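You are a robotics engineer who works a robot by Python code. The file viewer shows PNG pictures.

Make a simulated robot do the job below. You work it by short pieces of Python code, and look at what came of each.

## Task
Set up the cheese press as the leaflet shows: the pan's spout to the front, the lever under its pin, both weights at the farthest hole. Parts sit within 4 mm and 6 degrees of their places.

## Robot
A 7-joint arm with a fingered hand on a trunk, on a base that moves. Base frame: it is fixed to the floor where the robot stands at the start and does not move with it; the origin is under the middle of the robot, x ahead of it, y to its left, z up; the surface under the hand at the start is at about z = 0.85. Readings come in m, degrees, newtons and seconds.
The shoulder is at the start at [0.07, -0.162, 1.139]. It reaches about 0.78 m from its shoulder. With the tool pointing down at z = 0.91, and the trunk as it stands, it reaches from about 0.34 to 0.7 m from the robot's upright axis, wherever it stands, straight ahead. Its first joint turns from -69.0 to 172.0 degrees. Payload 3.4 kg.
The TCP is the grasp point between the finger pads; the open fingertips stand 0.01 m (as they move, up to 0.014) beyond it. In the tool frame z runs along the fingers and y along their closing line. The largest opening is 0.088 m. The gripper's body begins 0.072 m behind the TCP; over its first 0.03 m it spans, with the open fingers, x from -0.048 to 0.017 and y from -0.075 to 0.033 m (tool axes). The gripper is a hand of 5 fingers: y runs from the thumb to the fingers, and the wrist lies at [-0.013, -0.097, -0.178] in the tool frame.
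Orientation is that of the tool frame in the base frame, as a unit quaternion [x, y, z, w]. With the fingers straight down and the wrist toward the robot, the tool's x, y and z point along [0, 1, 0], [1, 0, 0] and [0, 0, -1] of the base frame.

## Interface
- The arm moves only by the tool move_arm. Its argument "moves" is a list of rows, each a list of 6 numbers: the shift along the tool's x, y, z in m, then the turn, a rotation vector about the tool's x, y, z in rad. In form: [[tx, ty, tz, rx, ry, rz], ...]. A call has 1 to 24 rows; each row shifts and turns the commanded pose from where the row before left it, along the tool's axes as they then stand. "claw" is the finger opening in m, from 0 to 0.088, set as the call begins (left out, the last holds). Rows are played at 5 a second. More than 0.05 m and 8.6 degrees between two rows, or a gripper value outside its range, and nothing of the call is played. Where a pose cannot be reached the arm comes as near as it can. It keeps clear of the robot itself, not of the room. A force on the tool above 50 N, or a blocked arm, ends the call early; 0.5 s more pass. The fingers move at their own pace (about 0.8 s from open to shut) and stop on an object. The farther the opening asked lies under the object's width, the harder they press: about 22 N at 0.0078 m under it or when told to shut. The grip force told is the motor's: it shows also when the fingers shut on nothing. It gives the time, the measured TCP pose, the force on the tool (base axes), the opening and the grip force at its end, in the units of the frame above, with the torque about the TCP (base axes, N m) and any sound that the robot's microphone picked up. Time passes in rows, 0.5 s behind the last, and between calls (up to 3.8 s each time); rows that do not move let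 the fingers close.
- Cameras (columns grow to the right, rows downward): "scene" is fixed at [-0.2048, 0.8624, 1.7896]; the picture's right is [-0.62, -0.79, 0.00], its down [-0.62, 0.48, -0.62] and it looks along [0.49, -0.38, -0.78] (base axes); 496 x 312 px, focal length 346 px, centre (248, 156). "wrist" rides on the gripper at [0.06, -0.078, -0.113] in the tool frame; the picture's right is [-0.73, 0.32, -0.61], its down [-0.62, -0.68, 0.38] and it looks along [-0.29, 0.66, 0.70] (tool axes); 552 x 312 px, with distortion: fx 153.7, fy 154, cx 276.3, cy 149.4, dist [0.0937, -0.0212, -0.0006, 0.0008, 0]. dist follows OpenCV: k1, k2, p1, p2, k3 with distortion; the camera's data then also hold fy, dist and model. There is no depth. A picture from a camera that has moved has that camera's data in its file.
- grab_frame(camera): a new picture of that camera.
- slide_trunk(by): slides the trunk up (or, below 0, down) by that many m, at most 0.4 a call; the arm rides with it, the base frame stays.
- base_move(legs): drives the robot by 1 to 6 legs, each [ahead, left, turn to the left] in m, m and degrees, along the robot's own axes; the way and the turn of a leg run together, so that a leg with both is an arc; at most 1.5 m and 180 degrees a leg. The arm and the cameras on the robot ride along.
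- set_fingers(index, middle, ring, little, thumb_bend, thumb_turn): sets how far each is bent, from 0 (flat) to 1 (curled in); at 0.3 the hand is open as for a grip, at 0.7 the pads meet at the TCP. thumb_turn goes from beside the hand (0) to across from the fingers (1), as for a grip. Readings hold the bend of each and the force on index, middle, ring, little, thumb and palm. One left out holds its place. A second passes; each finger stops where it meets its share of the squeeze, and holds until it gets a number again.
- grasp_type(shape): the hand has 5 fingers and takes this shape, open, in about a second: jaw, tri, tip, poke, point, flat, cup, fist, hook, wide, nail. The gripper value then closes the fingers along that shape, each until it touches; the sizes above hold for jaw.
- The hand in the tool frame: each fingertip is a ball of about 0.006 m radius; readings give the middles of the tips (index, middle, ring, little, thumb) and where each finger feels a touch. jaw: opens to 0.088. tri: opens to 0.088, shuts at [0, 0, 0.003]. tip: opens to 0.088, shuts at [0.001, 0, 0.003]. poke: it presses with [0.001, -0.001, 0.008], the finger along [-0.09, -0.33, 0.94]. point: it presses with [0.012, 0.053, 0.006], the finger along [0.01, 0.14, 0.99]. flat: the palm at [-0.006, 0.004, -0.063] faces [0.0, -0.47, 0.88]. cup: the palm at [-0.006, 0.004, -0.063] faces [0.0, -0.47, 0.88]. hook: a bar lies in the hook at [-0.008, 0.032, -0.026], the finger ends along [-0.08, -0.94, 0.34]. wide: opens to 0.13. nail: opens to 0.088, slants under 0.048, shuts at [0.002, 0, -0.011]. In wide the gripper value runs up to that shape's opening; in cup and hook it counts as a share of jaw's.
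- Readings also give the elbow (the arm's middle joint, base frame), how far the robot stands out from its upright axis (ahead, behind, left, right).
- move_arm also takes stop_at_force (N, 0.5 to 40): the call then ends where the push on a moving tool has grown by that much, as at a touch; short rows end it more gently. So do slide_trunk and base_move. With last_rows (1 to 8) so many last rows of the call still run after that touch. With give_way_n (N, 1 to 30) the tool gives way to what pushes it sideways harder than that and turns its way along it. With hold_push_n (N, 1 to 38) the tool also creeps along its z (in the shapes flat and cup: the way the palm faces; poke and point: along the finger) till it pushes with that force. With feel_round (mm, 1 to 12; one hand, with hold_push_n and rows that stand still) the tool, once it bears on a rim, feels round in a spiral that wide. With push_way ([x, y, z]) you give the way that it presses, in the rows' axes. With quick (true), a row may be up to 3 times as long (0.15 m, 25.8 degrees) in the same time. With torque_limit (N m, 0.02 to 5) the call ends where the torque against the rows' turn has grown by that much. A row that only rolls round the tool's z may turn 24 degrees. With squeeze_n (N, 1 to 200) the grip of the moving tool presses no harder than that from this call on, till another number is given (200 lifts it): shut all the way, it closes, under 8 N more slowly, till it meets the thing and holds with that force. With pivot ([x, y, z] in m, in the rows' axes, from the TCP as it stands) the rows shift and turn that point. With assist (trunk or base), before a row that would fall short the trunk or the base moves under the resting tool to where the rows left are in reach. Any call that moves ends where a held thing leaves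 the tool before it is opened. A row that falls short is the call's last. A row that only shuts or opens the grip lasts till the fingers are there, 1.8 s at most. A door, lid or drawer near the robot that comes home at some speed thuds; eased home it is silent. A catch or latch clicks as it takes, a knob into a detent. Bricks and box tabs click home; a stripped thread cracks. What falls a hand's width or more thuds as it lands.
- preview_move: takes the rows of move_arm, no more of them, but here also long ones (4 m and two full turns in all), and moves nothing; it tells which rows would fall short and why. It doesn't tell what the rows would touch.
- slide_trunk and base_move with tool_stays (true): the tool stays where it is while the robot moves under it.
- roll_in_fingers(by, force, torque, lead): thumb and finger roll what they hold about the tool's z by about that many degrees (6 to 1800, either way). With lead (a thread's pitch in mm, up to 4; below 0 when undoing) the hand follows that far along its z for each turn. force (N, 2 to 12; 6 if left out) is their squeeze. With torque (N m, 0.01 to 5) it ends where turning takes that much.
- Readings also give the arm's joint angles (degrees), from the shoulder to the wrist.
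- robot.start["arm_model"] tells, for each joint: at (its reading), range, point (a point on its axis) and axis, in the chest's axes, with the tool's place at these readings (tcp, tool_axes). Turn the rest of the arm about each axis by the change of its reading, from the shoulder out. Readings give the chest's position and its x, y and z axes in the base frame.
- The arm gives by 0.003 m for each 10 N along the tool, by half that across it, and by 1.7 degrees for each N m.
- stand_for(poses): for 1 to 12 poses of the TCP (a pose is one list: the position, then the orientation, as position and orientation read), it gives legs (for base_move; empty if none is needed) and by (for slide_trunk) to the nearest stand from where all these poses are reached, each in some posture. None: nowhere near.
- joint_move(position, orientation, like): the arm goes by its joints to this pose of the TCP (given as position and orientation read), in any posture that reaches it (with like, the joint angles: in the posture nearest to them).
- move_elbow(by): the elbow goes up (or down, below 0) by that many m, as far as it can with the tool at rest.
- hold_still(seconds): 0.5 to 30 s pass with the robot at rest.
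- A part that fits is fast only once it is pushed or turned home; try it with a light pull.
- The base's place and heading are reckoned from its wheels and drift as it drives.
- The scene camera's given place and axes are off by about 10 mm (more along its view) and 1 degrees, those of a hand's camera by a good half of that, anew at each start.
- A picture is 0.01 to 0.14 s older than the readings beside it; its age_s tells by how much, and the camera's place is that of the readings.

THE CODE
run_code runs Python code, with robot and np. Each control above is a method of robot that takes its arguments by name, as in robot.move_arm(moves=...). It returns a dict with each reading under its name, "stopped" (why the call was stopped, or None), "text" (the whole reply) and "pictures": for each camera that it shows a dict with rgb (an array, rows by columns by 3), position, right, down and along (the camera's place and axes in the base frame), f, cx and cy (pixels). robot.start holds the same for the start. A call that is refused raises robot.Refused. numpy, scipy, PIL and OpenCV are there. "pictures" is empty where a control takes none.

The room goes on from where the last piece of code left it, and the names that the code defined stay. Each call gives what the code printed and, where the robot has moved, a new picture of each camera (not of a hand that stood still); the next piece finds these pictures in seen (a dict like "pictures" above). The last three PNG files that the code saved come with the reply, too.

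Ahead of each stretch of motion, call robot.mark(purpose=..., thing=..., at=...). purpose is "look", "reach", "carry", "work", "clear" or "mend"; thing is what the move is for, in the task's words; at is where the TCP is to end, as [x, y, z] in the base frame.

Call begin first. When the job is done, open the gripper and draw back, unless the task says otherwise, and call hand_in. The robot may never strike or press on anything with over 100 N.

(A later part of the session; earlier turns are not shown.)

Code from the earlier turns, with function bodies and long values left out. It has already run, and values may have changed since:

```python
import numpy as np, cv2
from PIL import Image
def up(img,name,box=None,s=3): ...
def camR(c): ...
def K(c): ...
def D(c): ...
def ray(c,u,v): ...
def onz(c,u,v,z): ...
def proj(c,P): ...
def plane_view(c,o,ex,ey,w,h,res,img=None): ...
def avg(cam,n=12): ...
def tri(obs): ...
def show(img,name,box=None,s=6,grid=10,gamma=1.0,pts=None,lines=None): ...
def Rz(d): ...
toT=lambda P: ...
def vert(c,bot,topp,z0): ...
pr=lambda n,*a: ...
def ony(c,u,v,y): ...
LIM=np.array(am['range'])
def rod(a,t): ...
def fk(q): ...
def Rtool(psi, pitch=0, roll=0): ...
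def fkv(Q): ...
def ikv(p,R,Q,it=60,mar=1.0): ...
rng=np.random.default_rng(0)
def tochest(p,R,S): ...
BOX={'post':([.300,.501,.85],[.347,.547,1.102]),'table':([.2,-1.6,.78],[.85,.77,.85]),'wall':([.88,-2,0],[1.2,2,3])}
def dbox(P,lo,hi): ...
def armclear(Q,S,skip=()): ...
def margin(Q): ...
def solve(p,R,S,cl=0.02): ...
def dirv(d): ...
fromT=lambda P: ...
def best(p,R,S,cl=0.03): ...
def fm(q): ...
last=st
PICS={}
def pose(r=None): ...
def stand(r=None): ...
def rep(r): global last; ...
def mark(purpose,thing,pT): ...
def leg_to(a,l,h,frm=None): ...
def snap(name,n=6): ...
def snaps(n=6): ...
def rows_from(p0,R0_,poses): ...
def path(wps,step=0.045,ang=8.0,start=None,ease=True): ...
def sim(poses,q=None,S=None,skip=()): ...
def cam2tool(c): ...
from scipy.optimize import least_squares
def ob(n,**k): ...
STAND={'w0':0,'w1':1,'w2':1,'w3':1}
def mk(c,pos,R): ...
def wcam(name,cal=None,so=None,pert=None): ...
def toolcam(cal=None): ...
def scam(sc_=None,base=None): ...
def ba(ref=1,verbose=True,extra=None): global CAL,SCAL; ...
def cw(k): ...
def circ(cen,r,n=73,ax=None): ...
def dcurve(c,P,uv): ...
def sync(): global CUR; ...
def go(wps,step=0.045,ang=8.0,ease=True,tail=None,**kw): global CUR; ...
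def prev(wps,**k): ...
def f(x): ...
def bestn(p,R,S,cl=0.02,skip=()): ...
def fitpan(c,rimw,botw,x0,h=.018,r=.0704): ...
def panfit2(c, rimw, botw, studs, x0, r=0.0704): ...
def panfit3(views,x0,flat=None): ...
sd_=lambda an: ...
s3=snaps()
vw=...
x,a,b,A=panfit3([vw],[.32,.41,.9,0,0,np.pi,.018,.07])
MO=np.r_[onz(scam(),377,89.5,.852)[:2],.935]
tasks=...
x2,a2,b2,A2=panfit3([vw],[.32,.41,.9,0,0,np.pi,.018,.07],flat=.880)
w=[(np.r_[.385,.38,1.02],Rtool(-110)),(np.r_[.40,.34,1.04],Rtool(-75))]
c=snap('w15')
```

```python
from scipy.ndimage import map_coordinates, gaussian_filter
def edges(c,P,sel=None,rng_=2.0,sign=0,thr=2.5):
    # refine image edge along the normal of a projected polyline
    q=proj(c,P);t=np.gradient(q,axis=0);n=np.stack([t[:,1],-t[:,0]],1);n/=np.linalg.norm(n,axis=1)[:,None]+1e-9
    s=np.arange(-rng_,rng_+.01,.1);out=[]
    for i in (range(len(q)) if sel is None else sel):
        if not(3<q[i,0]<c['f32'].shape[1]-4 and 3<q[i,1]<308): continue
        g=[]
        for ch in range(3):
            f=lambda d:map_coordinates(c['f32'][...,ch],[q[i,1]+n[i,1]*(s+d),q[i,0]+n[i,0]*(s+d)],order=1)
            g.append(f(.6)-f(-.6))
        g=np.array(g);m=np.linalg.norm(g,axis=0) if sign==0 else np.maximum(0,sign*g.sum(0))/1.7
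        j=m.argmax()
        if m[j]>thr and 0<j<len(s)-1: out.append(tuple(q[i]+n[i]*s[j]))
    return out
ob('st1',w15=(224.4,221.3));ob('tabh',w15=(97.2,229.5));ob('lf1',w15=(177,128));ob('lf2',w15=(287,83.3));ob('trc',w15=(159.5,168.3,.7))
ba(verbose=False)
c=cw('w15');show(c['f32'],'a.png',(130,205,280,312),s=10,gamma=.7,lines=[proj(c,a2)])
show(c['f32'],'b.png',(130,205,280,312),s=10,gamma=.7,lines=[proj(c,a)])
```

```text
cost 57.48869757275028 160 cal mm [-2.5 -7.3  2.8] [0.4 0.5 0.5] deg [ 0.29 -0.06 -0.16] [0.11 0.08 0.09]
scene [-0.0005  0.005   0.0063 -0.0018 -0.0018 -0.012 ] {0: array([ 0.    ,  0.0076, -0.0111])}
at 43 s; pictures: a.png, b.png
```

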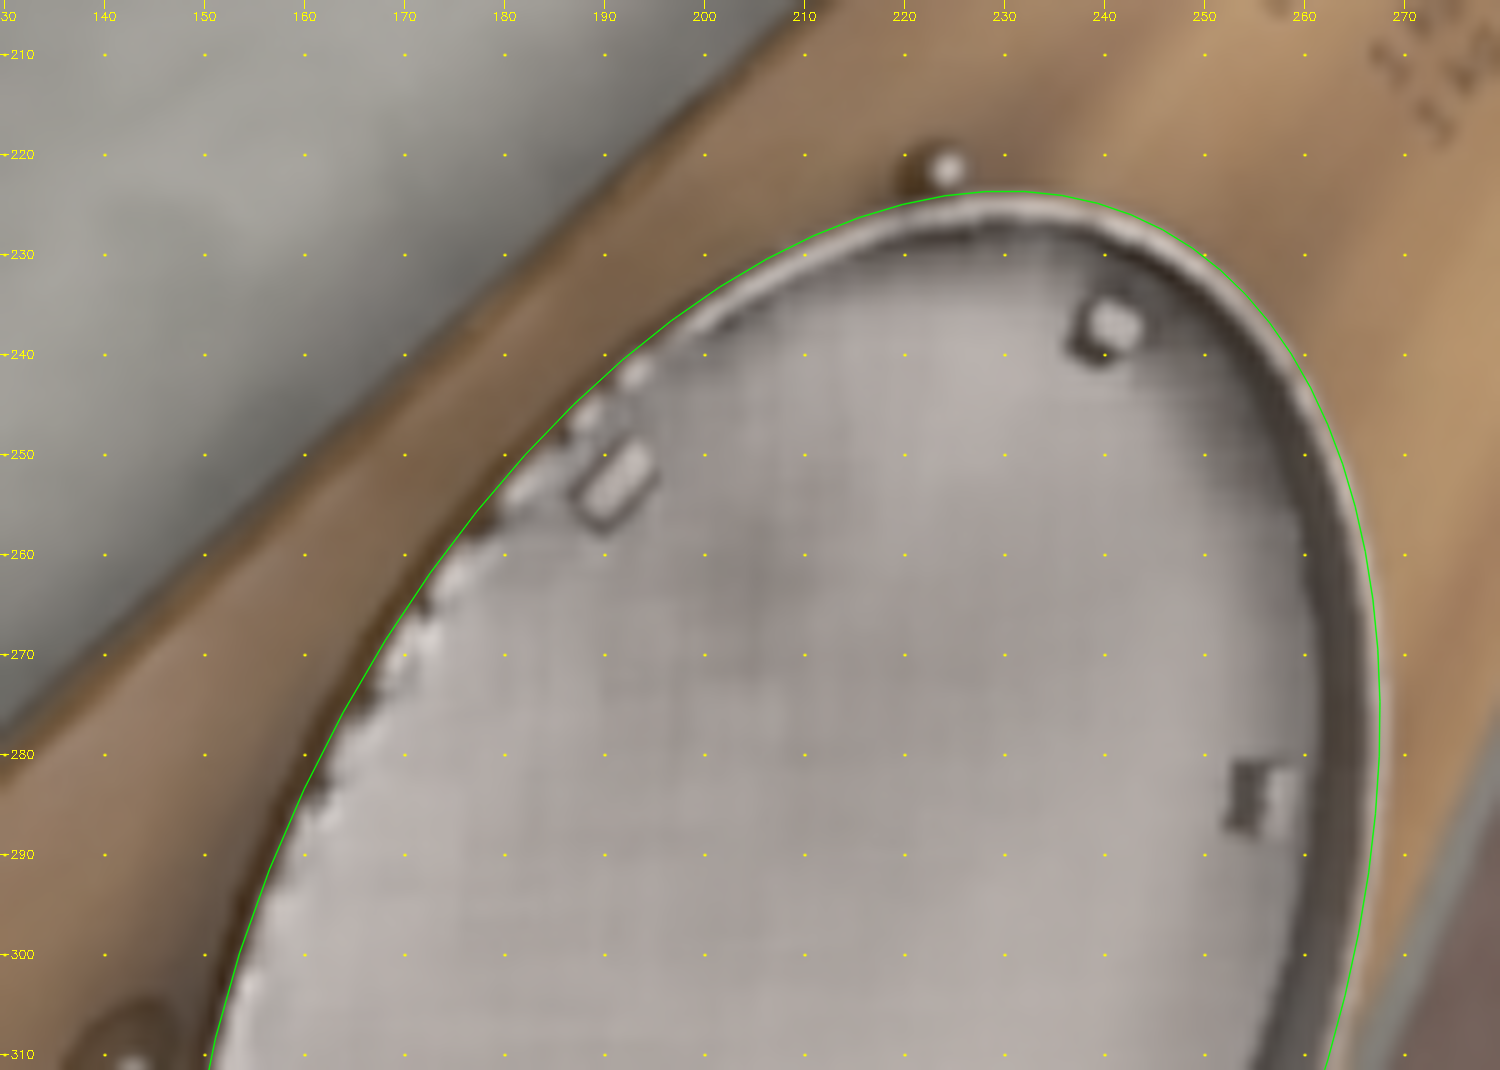

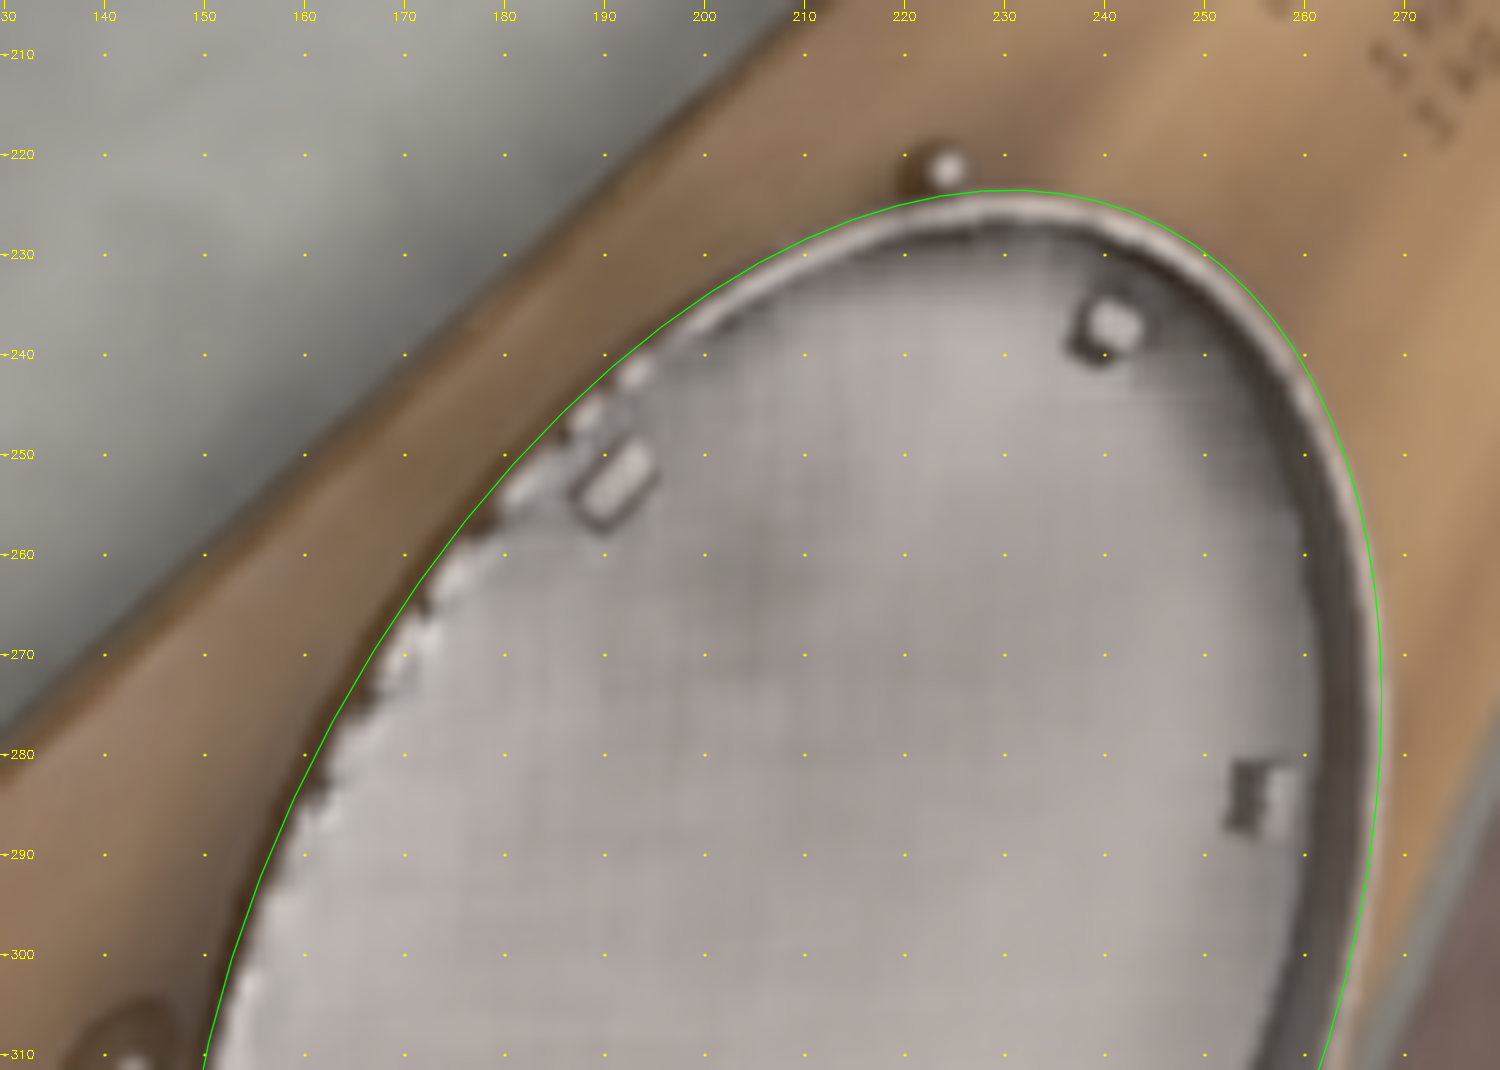

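```python
c=cw('w15')
v15=(c,[(230,224),(240,225.5),(250,231),(258,240),(264.5,255),(268,270),(268.3,282),(266.7,297),(220,225.3),(210,229),(200,235.5),(180,253),(167,271),(156,293),(151.5,309)],[],[(sd_(108),(241.3,237)),(sd_(36),(257.3,284.3)),(sd_(180),(191.3,252.5))],1)
vw=(cw('w14'),)+vw[1:]
x,a,b,A=panfit3([vw,v15],[.32,.41,.9,0,0,np.pi,.018,.07]);PANF=x
mark('reach','mould',MO)
rep(robot.base_move(legs=[leg_to(-.18,.28,0)]))
rep(robot.grasp_type(shape='wide'));print(last['fingertips'])
sync();w=[(np.r_[.22,-.27,1.06],Rtool(-40))]
prev(w+[(MO,Rtool(-30))])
```

```text
centre [0.3153 0.4122 0.8985] normal [0.011 0.038 0.999] tilt 2.3 spout 178.3 h 0.0180 r 0.0700 lowest [0.3352 0.4785 0.8777] rms 0.38
t 45.7 stop None p [ 0.0756 -0.1966  1.0415] psi -103.8 z [-0.004 -0.001 -1.   ] F [-0.3 -0.5 -0.2] T [-0.01 -0.02  0.02] w 0.0192 gf 0.1
   q [86.7, 86.9, -135.7, 116.0, -137.8, 79.9, -25.8] S [-0.181  0.267  0.859  1.428] ff [0.0, 0.0, 0.1, 0.1, 0.1, 0.1]
t 46.6 stop None p [ 0.0754 -0.1959  1.0412] psi -103.8 z [-0.005 -0.003 -1.   ] F [-0.5 -1.  -0.2] T [-0.01  0.    0.01] w 0.1279 gf 0.1
   q [86.7, 86.9, -135.7, 116.0, -137.8, 80.0, -25.8] S [-0.181  0.268  0.865  1.429] ff [0.1, 0.1, 0.0, 0.1, 0.0, 0.0]
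[[0.0051, 0.0691, -0.0116], [-0.0105, 0.0667, -0.0098], [-0.0229, 0.0665, -0.0099], [-0.039, 0.0604, -0.0259], [-0.0003, -0.0697, -0.0114]]
sim n 13 err 0.0000 clear 0.145 margin 3 [  55.   50. -136.   28. -144.  -10.  -69.]
every row is in reach
at 47 s; pictures: scene, wrist
```

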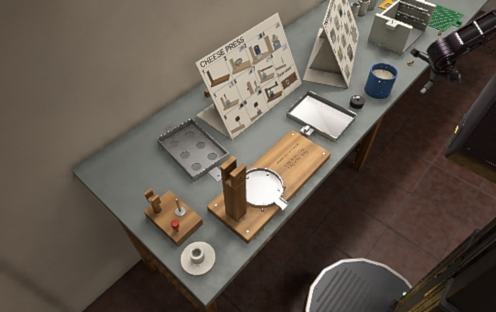

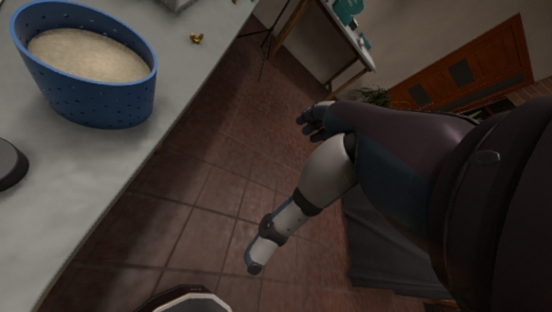

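```python
c=snap('w16');STAND['w16']=2;show(c['f32'],'a.png',(0,0,220,200),s=6,gamma=.7)
go([(np.r_[.245,-.28,1.03],Rtool(-45))])
c=snap('w17');STAND['w17']=2;show(c['f32'],'b.png',s=3,gamma=.7,grid=20)
```

```text
t 49.0 stop None p [ 0.2427 -0.2813  1.0301] psi -45.1 z [-0.003 -0.003 -1.   ] F [ 0.7  0.3 -0.6] T [0.01 0.01 0.02] w 0.1297 gf 0.0
   q [81.0, 77.6, -127.8, 78.4, -140.5, 28.9, -86.7] S [-0.18   0.268  0.865  1.425] ff [0.0, 0.1, 0.0, 0.0, 0.0, 0.0]
    ["joints allow a turn about the tool's z of: [90.0, -20.0]"]
   err mm [-2.3 -1.3  0.1] deg 0.3
at 49 s; pictures: scene, wrist, a.png, b.png
```

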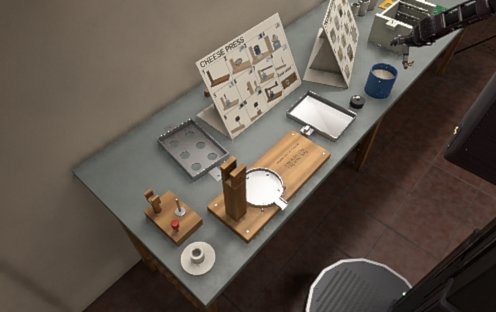

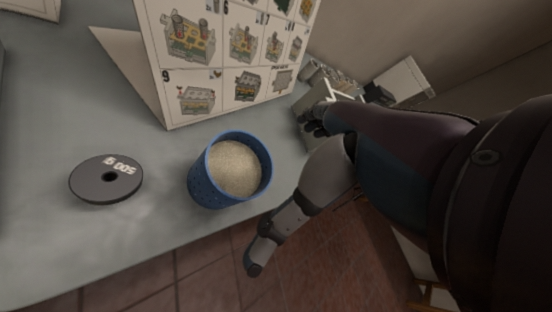

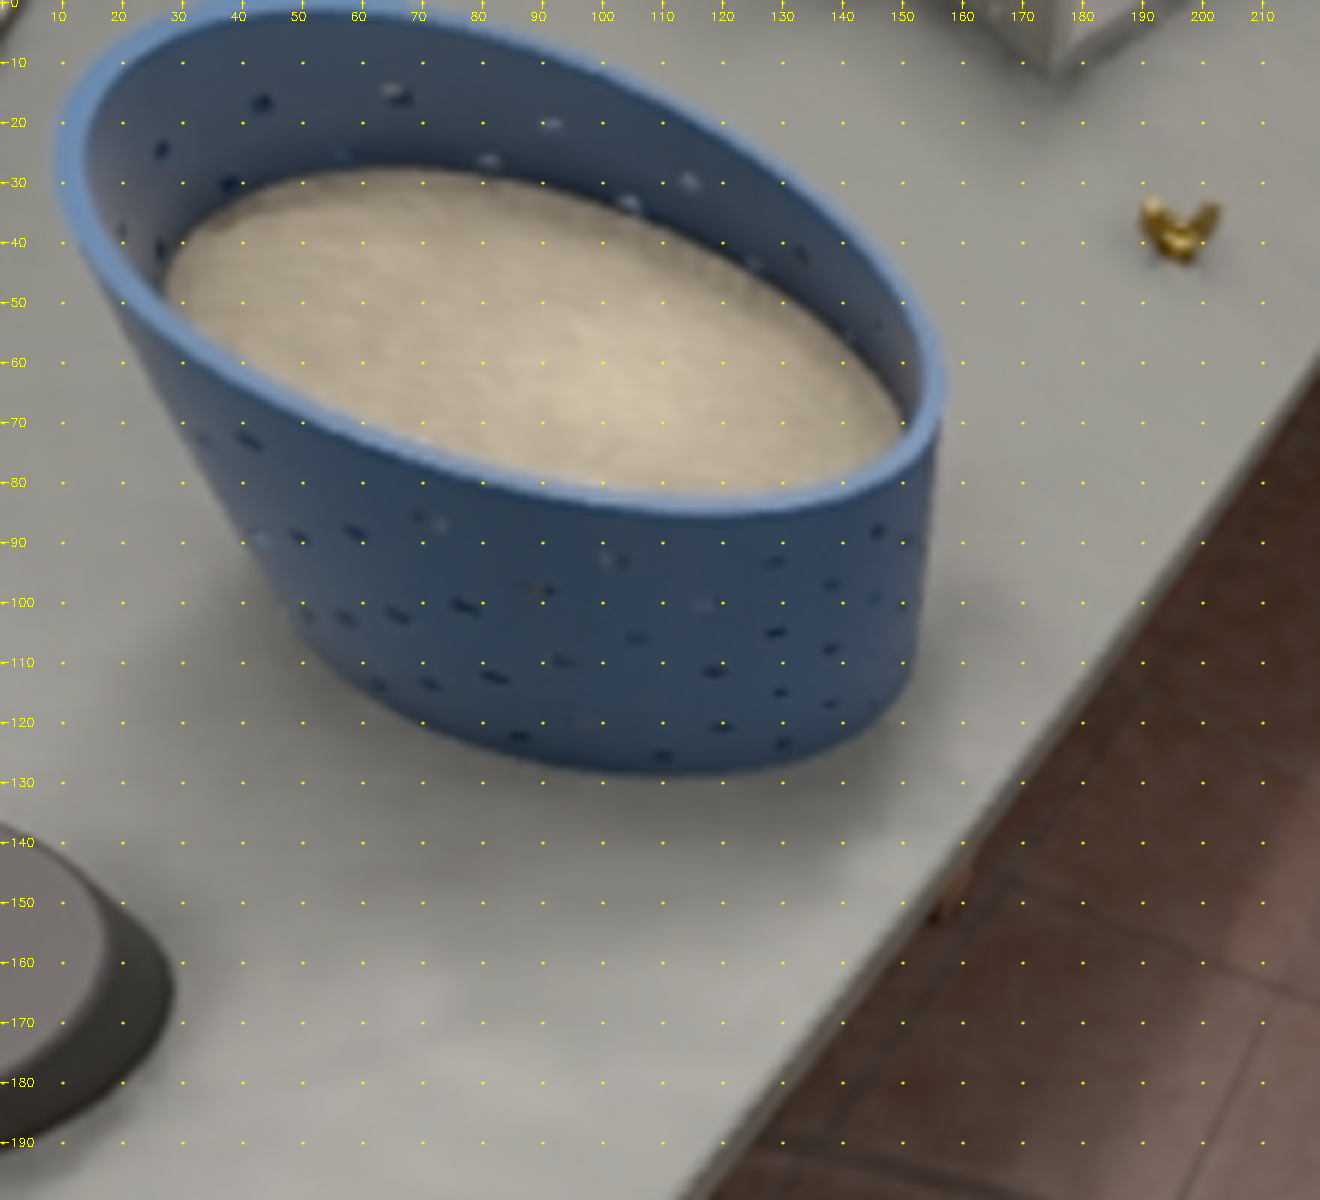

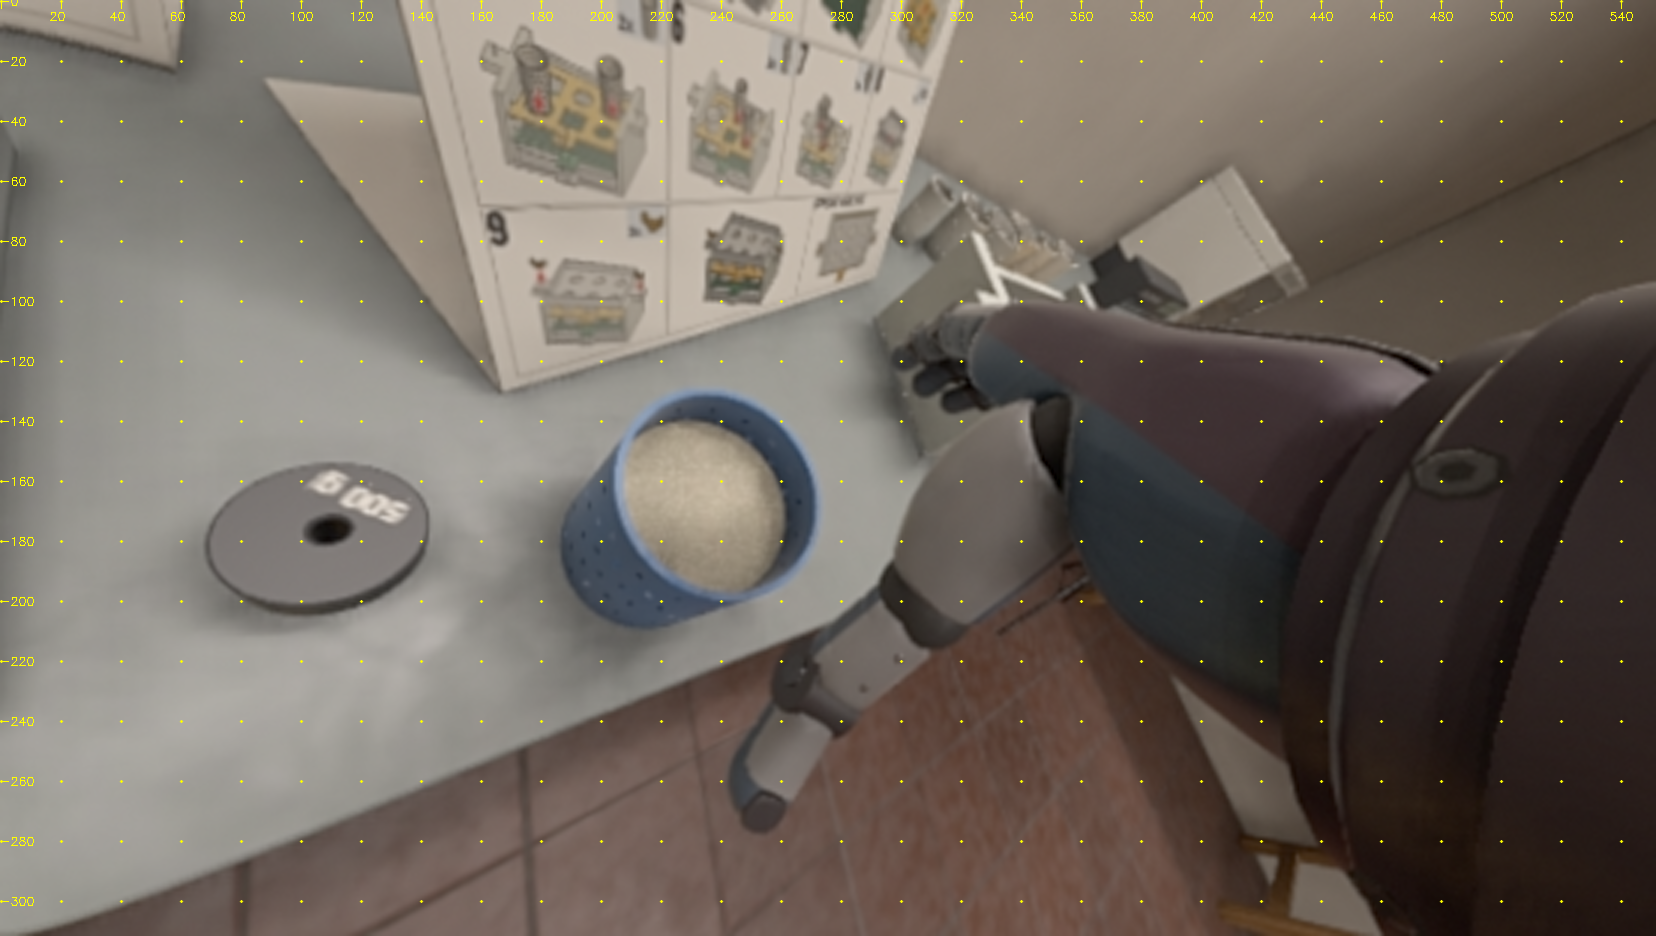

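```python
c6=wcam('w16');c7=wcam('w17')
t6=[(8.7,25),(13,12),(24,3.5),(80,2.5),(100,9.5),(120,20.5),(140,35),(152,48),(157.2,62),(155,74),(146,81),(130,85),(110,85.2),(85,81.5),(60,74.5),(40,65),(22,51.5),(12,38)]
b6=[(55,110),(68,120),(85,126),(110,129),(130,127),(145,120)]
t7=[(204,160),(208,145),(220,133),(235,129.7),(252,134),(266,147),(272.5,166),(269,184),(257,197),(243,200.5),(226,196),(211,182)]
b7=[(186.5,180),(190,195),(200,205),(213,209)]
def f(x): return np.r_[dcurve(c6,circ(x[:3],x[3]),t6),dcurve(c6,circ([x[0],x[1],x[4]],x[3]),b6),dcurve(c7,circ(x[:3],x[3]),t7),dcurve(c7,circ([x[0],x[1],x[4]],x[3]),b7)]
o=least_squares(f,[.28,-.3,.95,.05,.85],x_scale=.001);print(o.x.round(4),o.fun.round(1));mo=o.x
i6=[(13.6,25),(19,12),(35,3),(55,1.3),(80,5),(120,23),(148,48),(153,63),(148,75),(120,82),(70,74),(30,54)]
o=least_squares(lambda x:dcurve(c6,circ(mo[:3],x[0]),i6),[.047]);print('inner r',o.x);ri=o.x[0]
o=least_squares(lambda x:np.r_[dcurve(c6,circ([mo[0],mo[1],x[0]],ri),[(35,34),(65,27),(100,32.5),(130,47),(148,66)]),dcurve(c7,circ([mo[0],mo[1],x[0]],ri),[(228,139.7),(248,147),(260,165),(258,186)])],[.925]);print('curd z',o.x)
wt7=[(68.7,182),(77,166),(95,156),(113,153.7),(133,159),(142,173),(135,189),(116,199.5),(98,201.7),(77,196)]
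wt6=[(5,139.5),(13,146),(17.3,156),(14,167),(5,176)];wb6=[(26,157),(28.7,165),(23,177),(8,188)]
o=least_squares(lambda x:np.r_[dcurve(c7,circ(x[:3],x[3]),wt7),dcurve(c6,circ(x[:3],x[3]),wt6),dcurve(c6,circ([x[0],x[1],x[4]],x[3]),wb6)],[.3,-.17,.875,.028,.852],x_scale=.001);print('weight',o.x.round(4),o.fun.round(1));wt=o.x
print(onz(c7,109.2,176.2,wt[2]),np.linalg.norm(onz(c7,101,178,wt[2])-onz(c7,117.5,174.5,wt[2])))
show(c7['f32'],'a.png',(55,115,290,225),s=7,gamma=.7,lines=[proj(c7,circ(mo[:3],mo[3])),proj(c7,circ([mo[0],mo[1],mo[4]],mo[3])),proj(c7,circ(wt[:3],wt[3]))])
```

```text
[ 0.2772 -0.2924  0.9503  0.0521  0.8535] [-0.2  0.5  0.4  0.7  0.6 -0.1 -0.1  0.2 -0.5  0.2  0.1 -0.1 -0.1  0.1
  0.9  0.7  0.1 -0.5 -0.7  0.7  0.5  0.1  0.1 -0.3 -0.1 -0.6 -0.7 -0.7
 -0.  -0.  -0.4 -0.6  0.1  0.3  0.2 -0.1 -0.5 -0.3 -0.3 -0.2]
inner r [0.04879214]
curd z [0.92086019]
weight [ 0.2977 -0.1629  0.8776  0.0271  0.8521] [-0.5 -0.5  0.3  0.5  0.6  0.2  1.1  1.1  0.7  0.3 -0.2 -0.7 -0.9 -0.2
  0.2 -0.2 -0.  -0.1  0.2]
[ 0.29766832 -0.16318629  0.87764609] 0.012434261763330165
at 49 s; pictures: a.png
```

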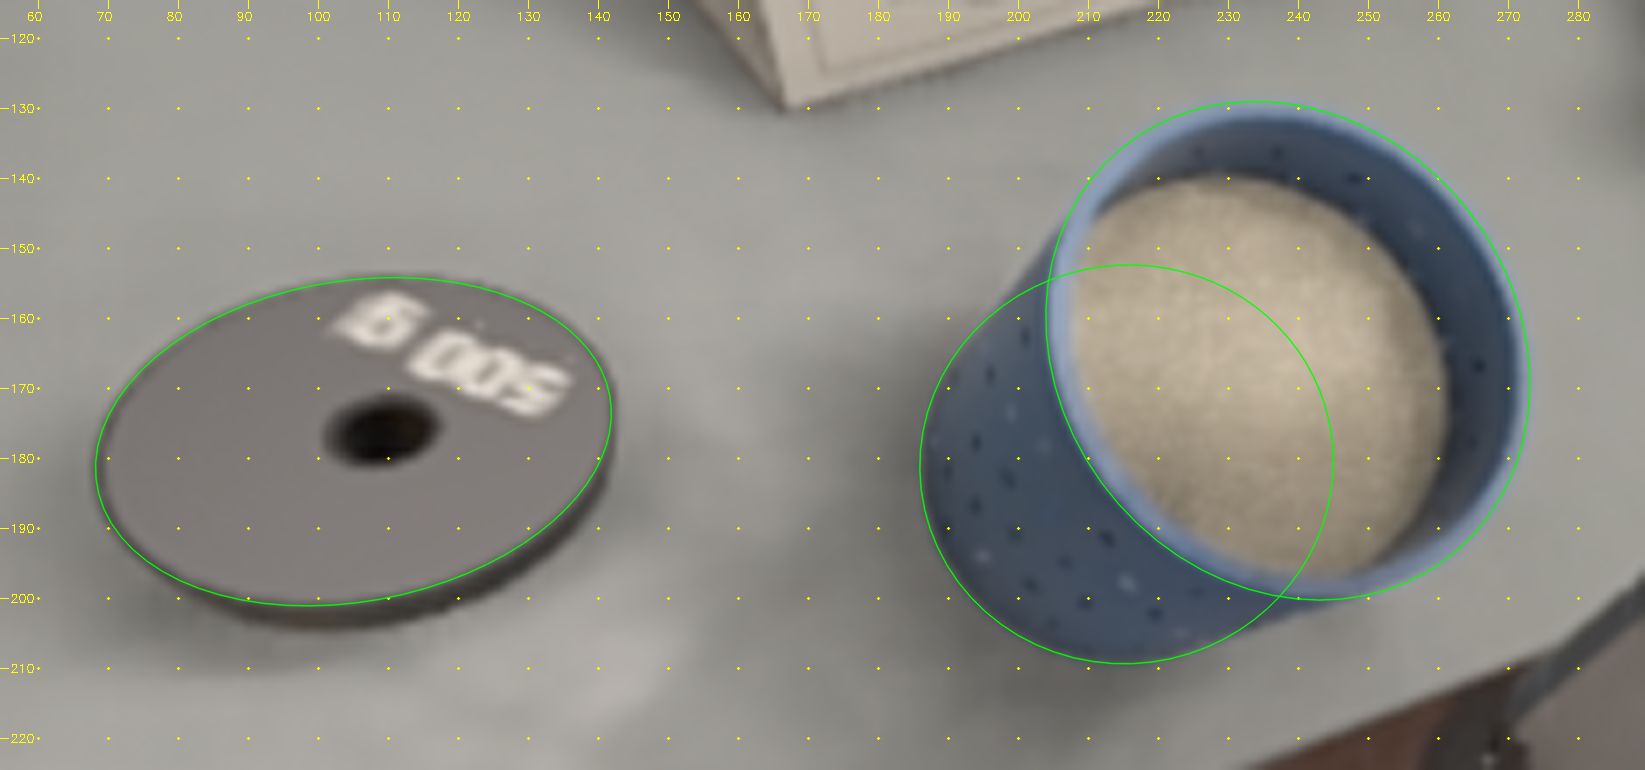

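```python
tc=toolcam()
def onx(uv,x):
    d=ray(tc,*uv);o=tc['position'];return (o+d*(x-o[0])/d[0]).round(4)
print('wide thumb inner edge',[onx(p,0) [1:].tolist() for p in [(243,262),(247,248),(257,232),(259,220),(272,211),(293,192)]])
print('jaw thumb inner edge',[onx(p,0)[1:].tolist() for p in [(247.5,222),(251,214.5),(259,209),(262,201),(270,198.5),(286,186.5)]])
tips=PICS['w17']['tips'];show(PICS['w17']['f32'],'a.png',(230,95,370,290),s=7,gamma=.6,pts=proj(tc,tips))
```

```text
wide thumb inner edge [[-0.0744, -0.0031], [-0.0671, -0.0012], [-0.0575, -0.006], [-0.0492, -0.0023], [-0.0438, -0.0154], [-0.0324, -0.0329]]
jaw thumb inner edge [[-0.0495, 0.0149], [-0.0433, 0.0146], [-0.0398, 0.0048], [-0.0327, 0.0054], [-0.0325, -0.0061], [-0.0254, -0.0226]]
at 49 s; pictures: a.png
```

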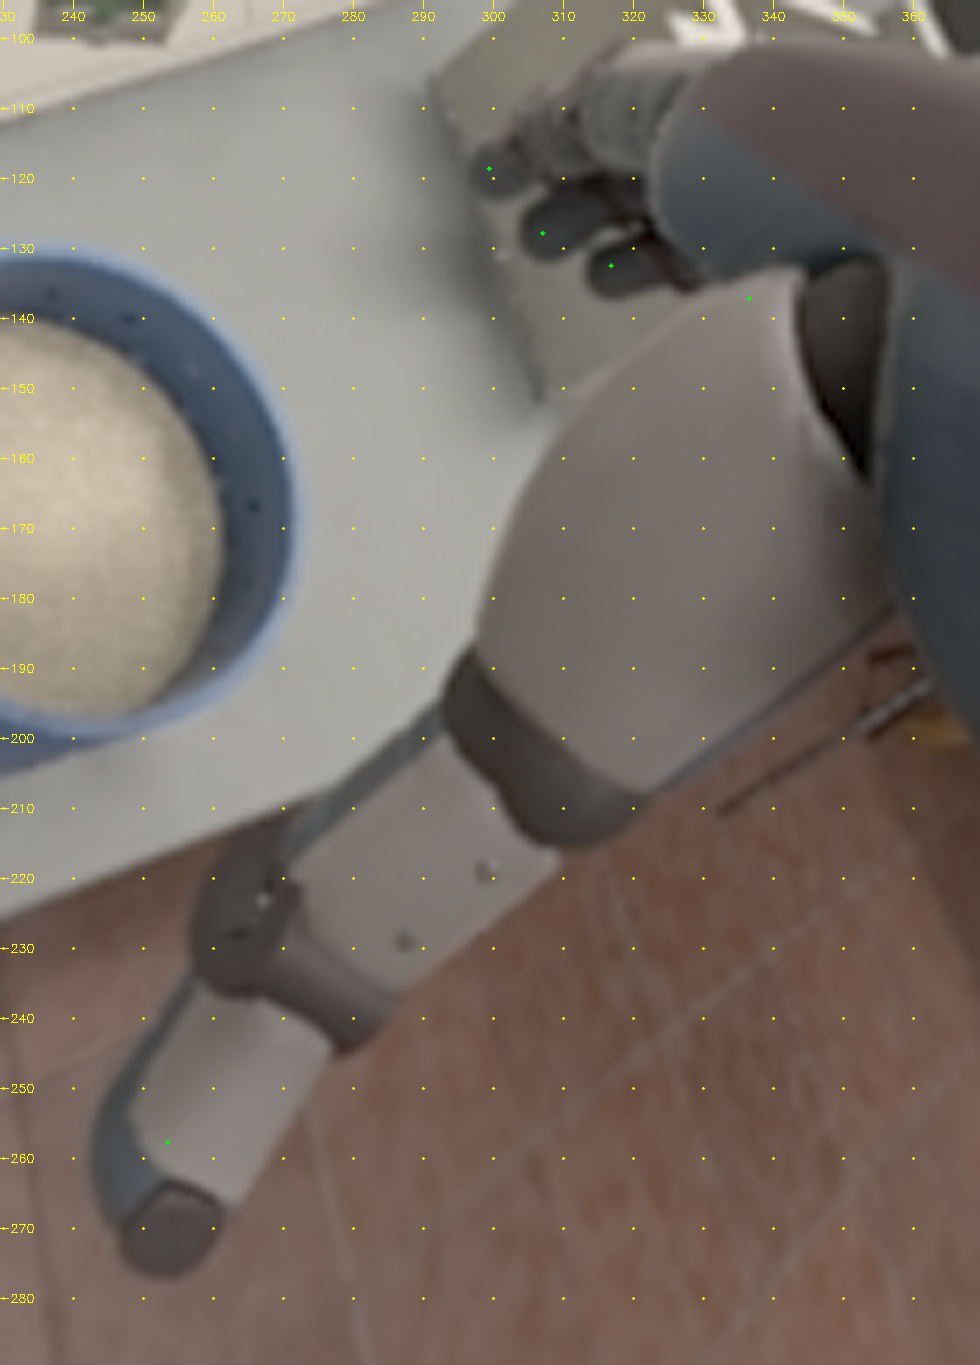

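```python
for n,pts in dict(wide=[(253.5,257.7),(269,230),(306,202)],jaw=[(256,221),(269,212),(298,193)],o40=[(266.5,194),(269,195),(300,196)],shut=[(275,174),(276,173),(298,180)]).items():
    print(n,[onx(p,0)[1:].tolist() for p in pts])
for n,pts in dict(wide=[(301,119),(308,115),(316,112),(328,115)],jaw=[(287.2,135.7),(291,132),(301,127),(326,120)],o40=[(281.2,149),(288,142),(301,131),(326,120)],shut=[(279,159),(283,156),(298,142),(326,122)]).items():
    print('index',n,[onx(p,0.005)[1:].tolist() for p in pts])
mo3=np.r_[mo[:2],.93];pc3=np.r_[.315,.412,.963]
for S in [(-.18,.268,.9,1.425),(-.18,.268,.9,1.25),(-.08,.25,0,1.3),(-.05,.22,0,1.36),(-.1,.2,10,1.3)]:
    print(S)
    for pit,sg in ((-25,1),(22,-1)):
        print('  ',pit,'pick',[(psi,(fm(bestn(mo3+sg*.05*dirv(psi),Rtool(psi,pit),S)) or [None])[0]) for psi in (-90,-60,-30,0,30)],'place',[(psi,(fm(bestn(pc3+sg*.05*dirv(psi),Rtool(psi,pit),S,.01)) or [None])[0]) for psi in (-60,-30,0,30,60)])
```

```text
wide [[-0.0715, -0.0132], [-0.0566, -0.0196], [-0.042, -0.0471]]
jaw [[-0.0496, 0.0016], [-0.0442, -0.012], [-0.0343, -0.0383]]
o40 [[-0.0266, 0.0027], [-0.0286, -0.0023], [-0.037, -0.0409]]
shut [[-0.0049, 0.0023], [-0.0041, 0.0012], [-0.023, -0.0346]]
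index wide [[0.0678, -0.0147], [0.0648, -0.0263], [0.0578, -0.0388], [0.0347, -0.0561]]
index jaw [[0.048, 0.0015], [0.051, -0.0039], [0.0465, -0.0212], [0.0282, -0.055]]
index o40 [[0.0253, 0.0017], [0.0314, -0.0068], [0.0374, -0.024], [0.0282, -0.055]]
index shut [[0.0081, -0.0031], [0.0096, -0.0085], [0.0193, -0.0257], [0.0249, -0.0555]]
(-0.18, 0.268, 0.9, 1.425)
   -25 pick [(-90, None), (-60, None), (-30, None), (0, None), (30, None)] place [(-60, 7), (-30, None), (0, None), (30, None), (60, None)]
   22 pick [(-90, 22), (-60, 42), (-30, 58), (0, None), (30, None)] place [(-60, None), (-30, None), (0, 12), (30, 35), (60, 43)]
(-0.18, 0.268, 0.9, 1.25)
   -25 pick [(-90, None), (-60, None), (-30, None), (0, None), (30, None)] place [(-60, 14), (-30, 12), (0, None), (30, None), (60, None)]
   22 pick [(-90, None), (-60, 11), (-30, 44), (0, 54), (30, None)] place [(-60, None), (-30, None), (0, None), (30, 13), (60, 36)]
(-0.08, 0.25, 0, 1.3)
   -25 pick [(-90, 29), (-60, 30), (-30, None), (0, 20), (30, 31)] place [(-60, 14), (-30, 14), (0, None), (30, None), (60, 9)]
   22 pick [(-90, None), (-60, 16), (-30, 24), (0, 39), (30, 8)] place [(-60, None), (-30, None), (0, None), (30, 7), (60, 25)]
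(-0.05, 0.22, 0, 1.36)
   -25 pick [(-90, 38), (-60, 39), (-30, 30), (0, 16), (30, 38)] place [(-60, 11), (-30, 10), (0, None), (30, None), (60, None)]
   22 pick [(-90, None), (-60, 22), (-30, 26), (0, 33), (30, 11)] place [(-60, None), (-30, None), (0, None), (30, 12), (60, 34)]
(-0.1, 0.2, 10, 1.3)
   -25 pick [(-90, 33), (-60, 34), (-30, 30), (0, 7), (30, 33)] place [(-60, 16), (-30, 17), (0, None), (30, None), (60, 11)]
   22 pick [(-90, None), (-60, 3), (-30, 22), (0, 31), (30, 13)] place [(-60, None), (-30, None), (0, None), (30, 7), (60, 28)]
at 49 s; pictures: none, as the robot has not moved
```

```python
sync();psi=-30;Rg=Rtool(psi,20);G=np.r_[mo[:2],.932]-.0495*dirv(psi)+.012*Rg[:,0];print(G)
mark('reach','mould',G)
w=[(G+[-.004,0,.075],Rtool(-34,14)),(G+[0,0,.042],Rg)]
prev(w+[(G,Rg)])
go(w,step=.03,claw=.03);print(last['fingertips'])
c=snap('w18');STAND['w18']=2;c=wcam('w18');show(c['f32'],'a.png',(120,60,420,312),s=5,gamma=.7,lines=[proj(c,circ(mo[:3],mo[3])),proj(c,circ([mo[0],mo[1],mo[4]],mo[3]))])
```

```text
[ 0.24029262 -0.2572804   0.932     ]
sim n 5 err 0.0004 clear 0.126 margin 2 [  -6.   35.   12.   64. -160.   14. -159.]
every row is in reach

t 52.6 stop None p [ 0.2403 -0.2582  0.9756] psi -30.0 z [ 0.299 -0.18  -0.937] F [ 0.9  0.4 -0.5] T [0.02 0.01 0.  ] w 0.0441 gf 0.1
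   q [-12.3, 38.7, 14.7, 76.9, -165.0, 22.1, -149.8] S [-0.18   0.269  0.859  1.425] ff [0.1, 0.0, 0.1, 0.1, 0.0, 0.1]
    ["joints allow a turn about the tool's z of: [0.0, -90.0]"]
   err mm [ 0.  -0.9  1.6] deg 0.6
[[0.0053, 0.0237, 0.0031], [-0.0085, 0.0224, 0.0037], [-0.0233, 0.0231, -0.0013], [-0.0358, 0.0262, -0.0104], [0.0007, -0.0333, 0.0024]]
at 53 s; pictures: scene, wrist, a.png
```

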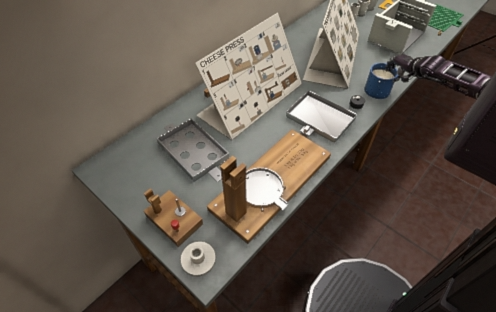

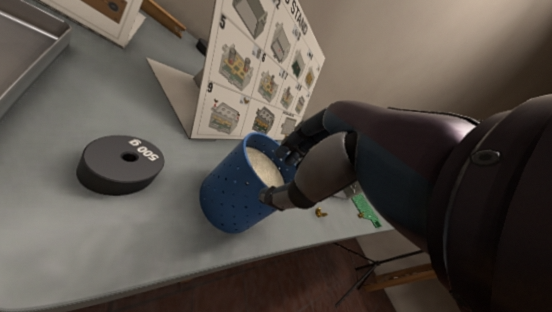

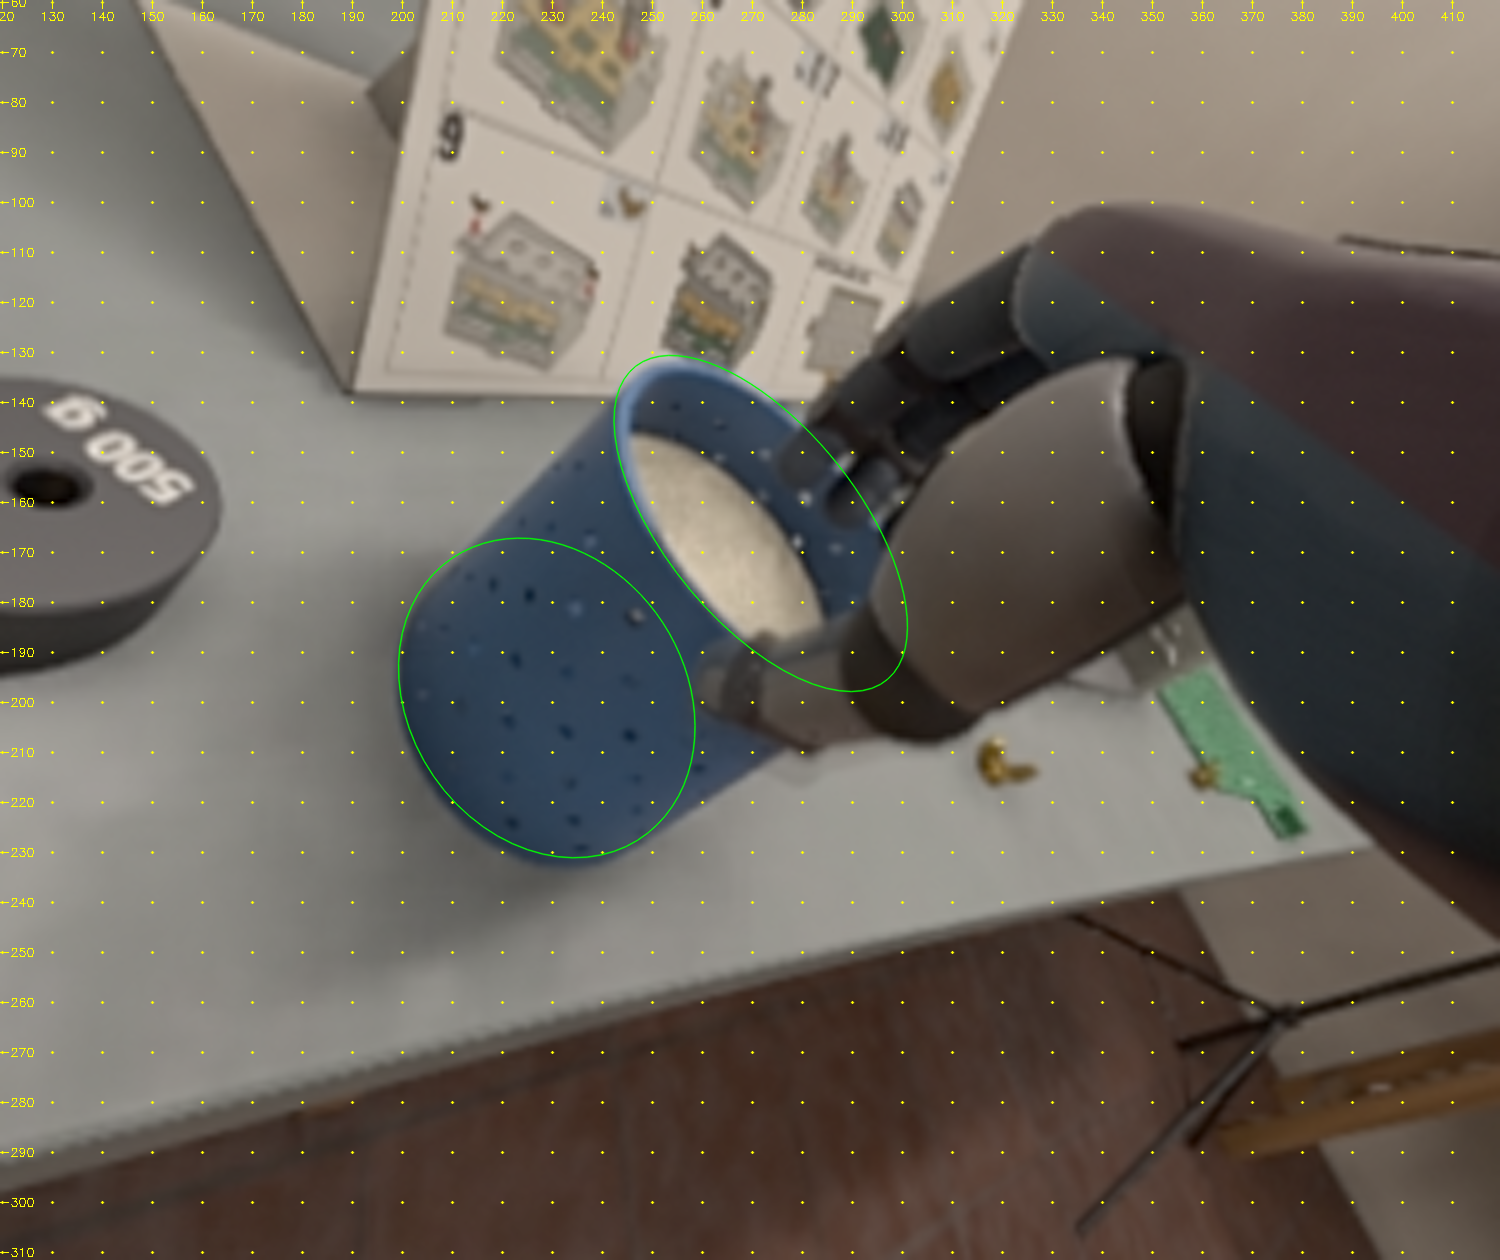

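```python
show(c['f32'],'a.png',(100,0,240,90),s=11,gamma=.7)
print('lever end',onz(c,183,30,.853),'dark',onz(c,200,50,.853))
S=stand()
def allsol(p,R,S,cl=.015,n=200,skip=()):
    Q,e=ikv(*tochest(p,R,S),rng.uniform(LIM[:,0],LIM[:,1],(n,7)),mar=8);Q=Q[e<1e-3];Q=Q[armclear(Q,S,skip)>cl];Q=Q[Q[:,2]<60]
    Q=Q[np.argsort(Q[:,0])];out=[]
    for q in Q:
        if not out or np.abs(np.array(out)-q).max(1).min()>22: out.append(q)
    for q in out: print('   ',q.round().astype(int),int(margin(q)))
    return out
print('pick');A_=allsol(G,Rg,S)
Rp=Rtool(45,20);Pp=np.r_[.315,.412,.963]-.0495*dirv(45)+.012*Rp[:,0];print('place');B_=allsol(Pp,Rp,S)
sync();prev([(G,Rg),(G+[0,0,.07],Rg),(np.r_[.22,.05,1.02],Rtool(10,20)),(Pp+[0,0,.05],Rp),(Pp,Rp)])
```

```text
lever end [ 0.82386637 -0.19534921  0.853     ] dark [ 0.76766339 -0.24463909  0.853     ]
pick
    [ -7  45  -5  64 -12 -13  71] 58
    [ -7  40   5  64   7 -13  41] 58
    [ -6  49 -13  64 156  14 -90] 8
    [  -6   35   13   64 -156   14 -164] 8
    [ -6  34  15  64  25 -15  13] 56
    [ -6  51 -16  64 -27 -15  96] 60
    [ -3  27  27  64  38 -20 -14] 49
    [ -2  56 -28  64 144  18 -65] 20
    [  -1   25   31   64 -141   21  160] 11
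    [ -1  57 -31  64 -37 -19 118] 54
    [  3  19  43  64  42 -27 -36] 41
    [  8  62 -51  64 139  25 -45] 25
    [ 26  65 -84  64 -41 -32 152] 20
    [ 29  66 -89  64 139  32 -26] 24
    [  40   65 -108   64  -39  -36  161] 10
    [  54   61 -132   64  144   41   -8] 15
place
    [ 11   4 -40  85  18 -33  -9] 27
    [ 19  12 -55  85  10 -30  14] 34
    [ 27  16 -69  85   1 -29  37] 39
    [ 43  18 -93  85 -13 -31  72] 41
    [  54   16 -111   85  -20  -35   95] 36
    [  65   10 -129   85  -23  -40  117] 18
    [  69    7 -136   85  156   42  -55] 8
sim n 20 err 0.1042 clear 0.039 margin 2 [  13.    8.  -45.   84. -162.   32. -170.]
would fall short: row 13, 14, 15, 16 (row 13: joint 5, 7 at its end (1 is at the shoulder); short by 0.045 m and 3.0 degrees; another posture of the arm reaches the last pose; with assist the robot looks for a place from which the rows are in reach)
at 53 s; pictures: scene, wrist, a.png
```

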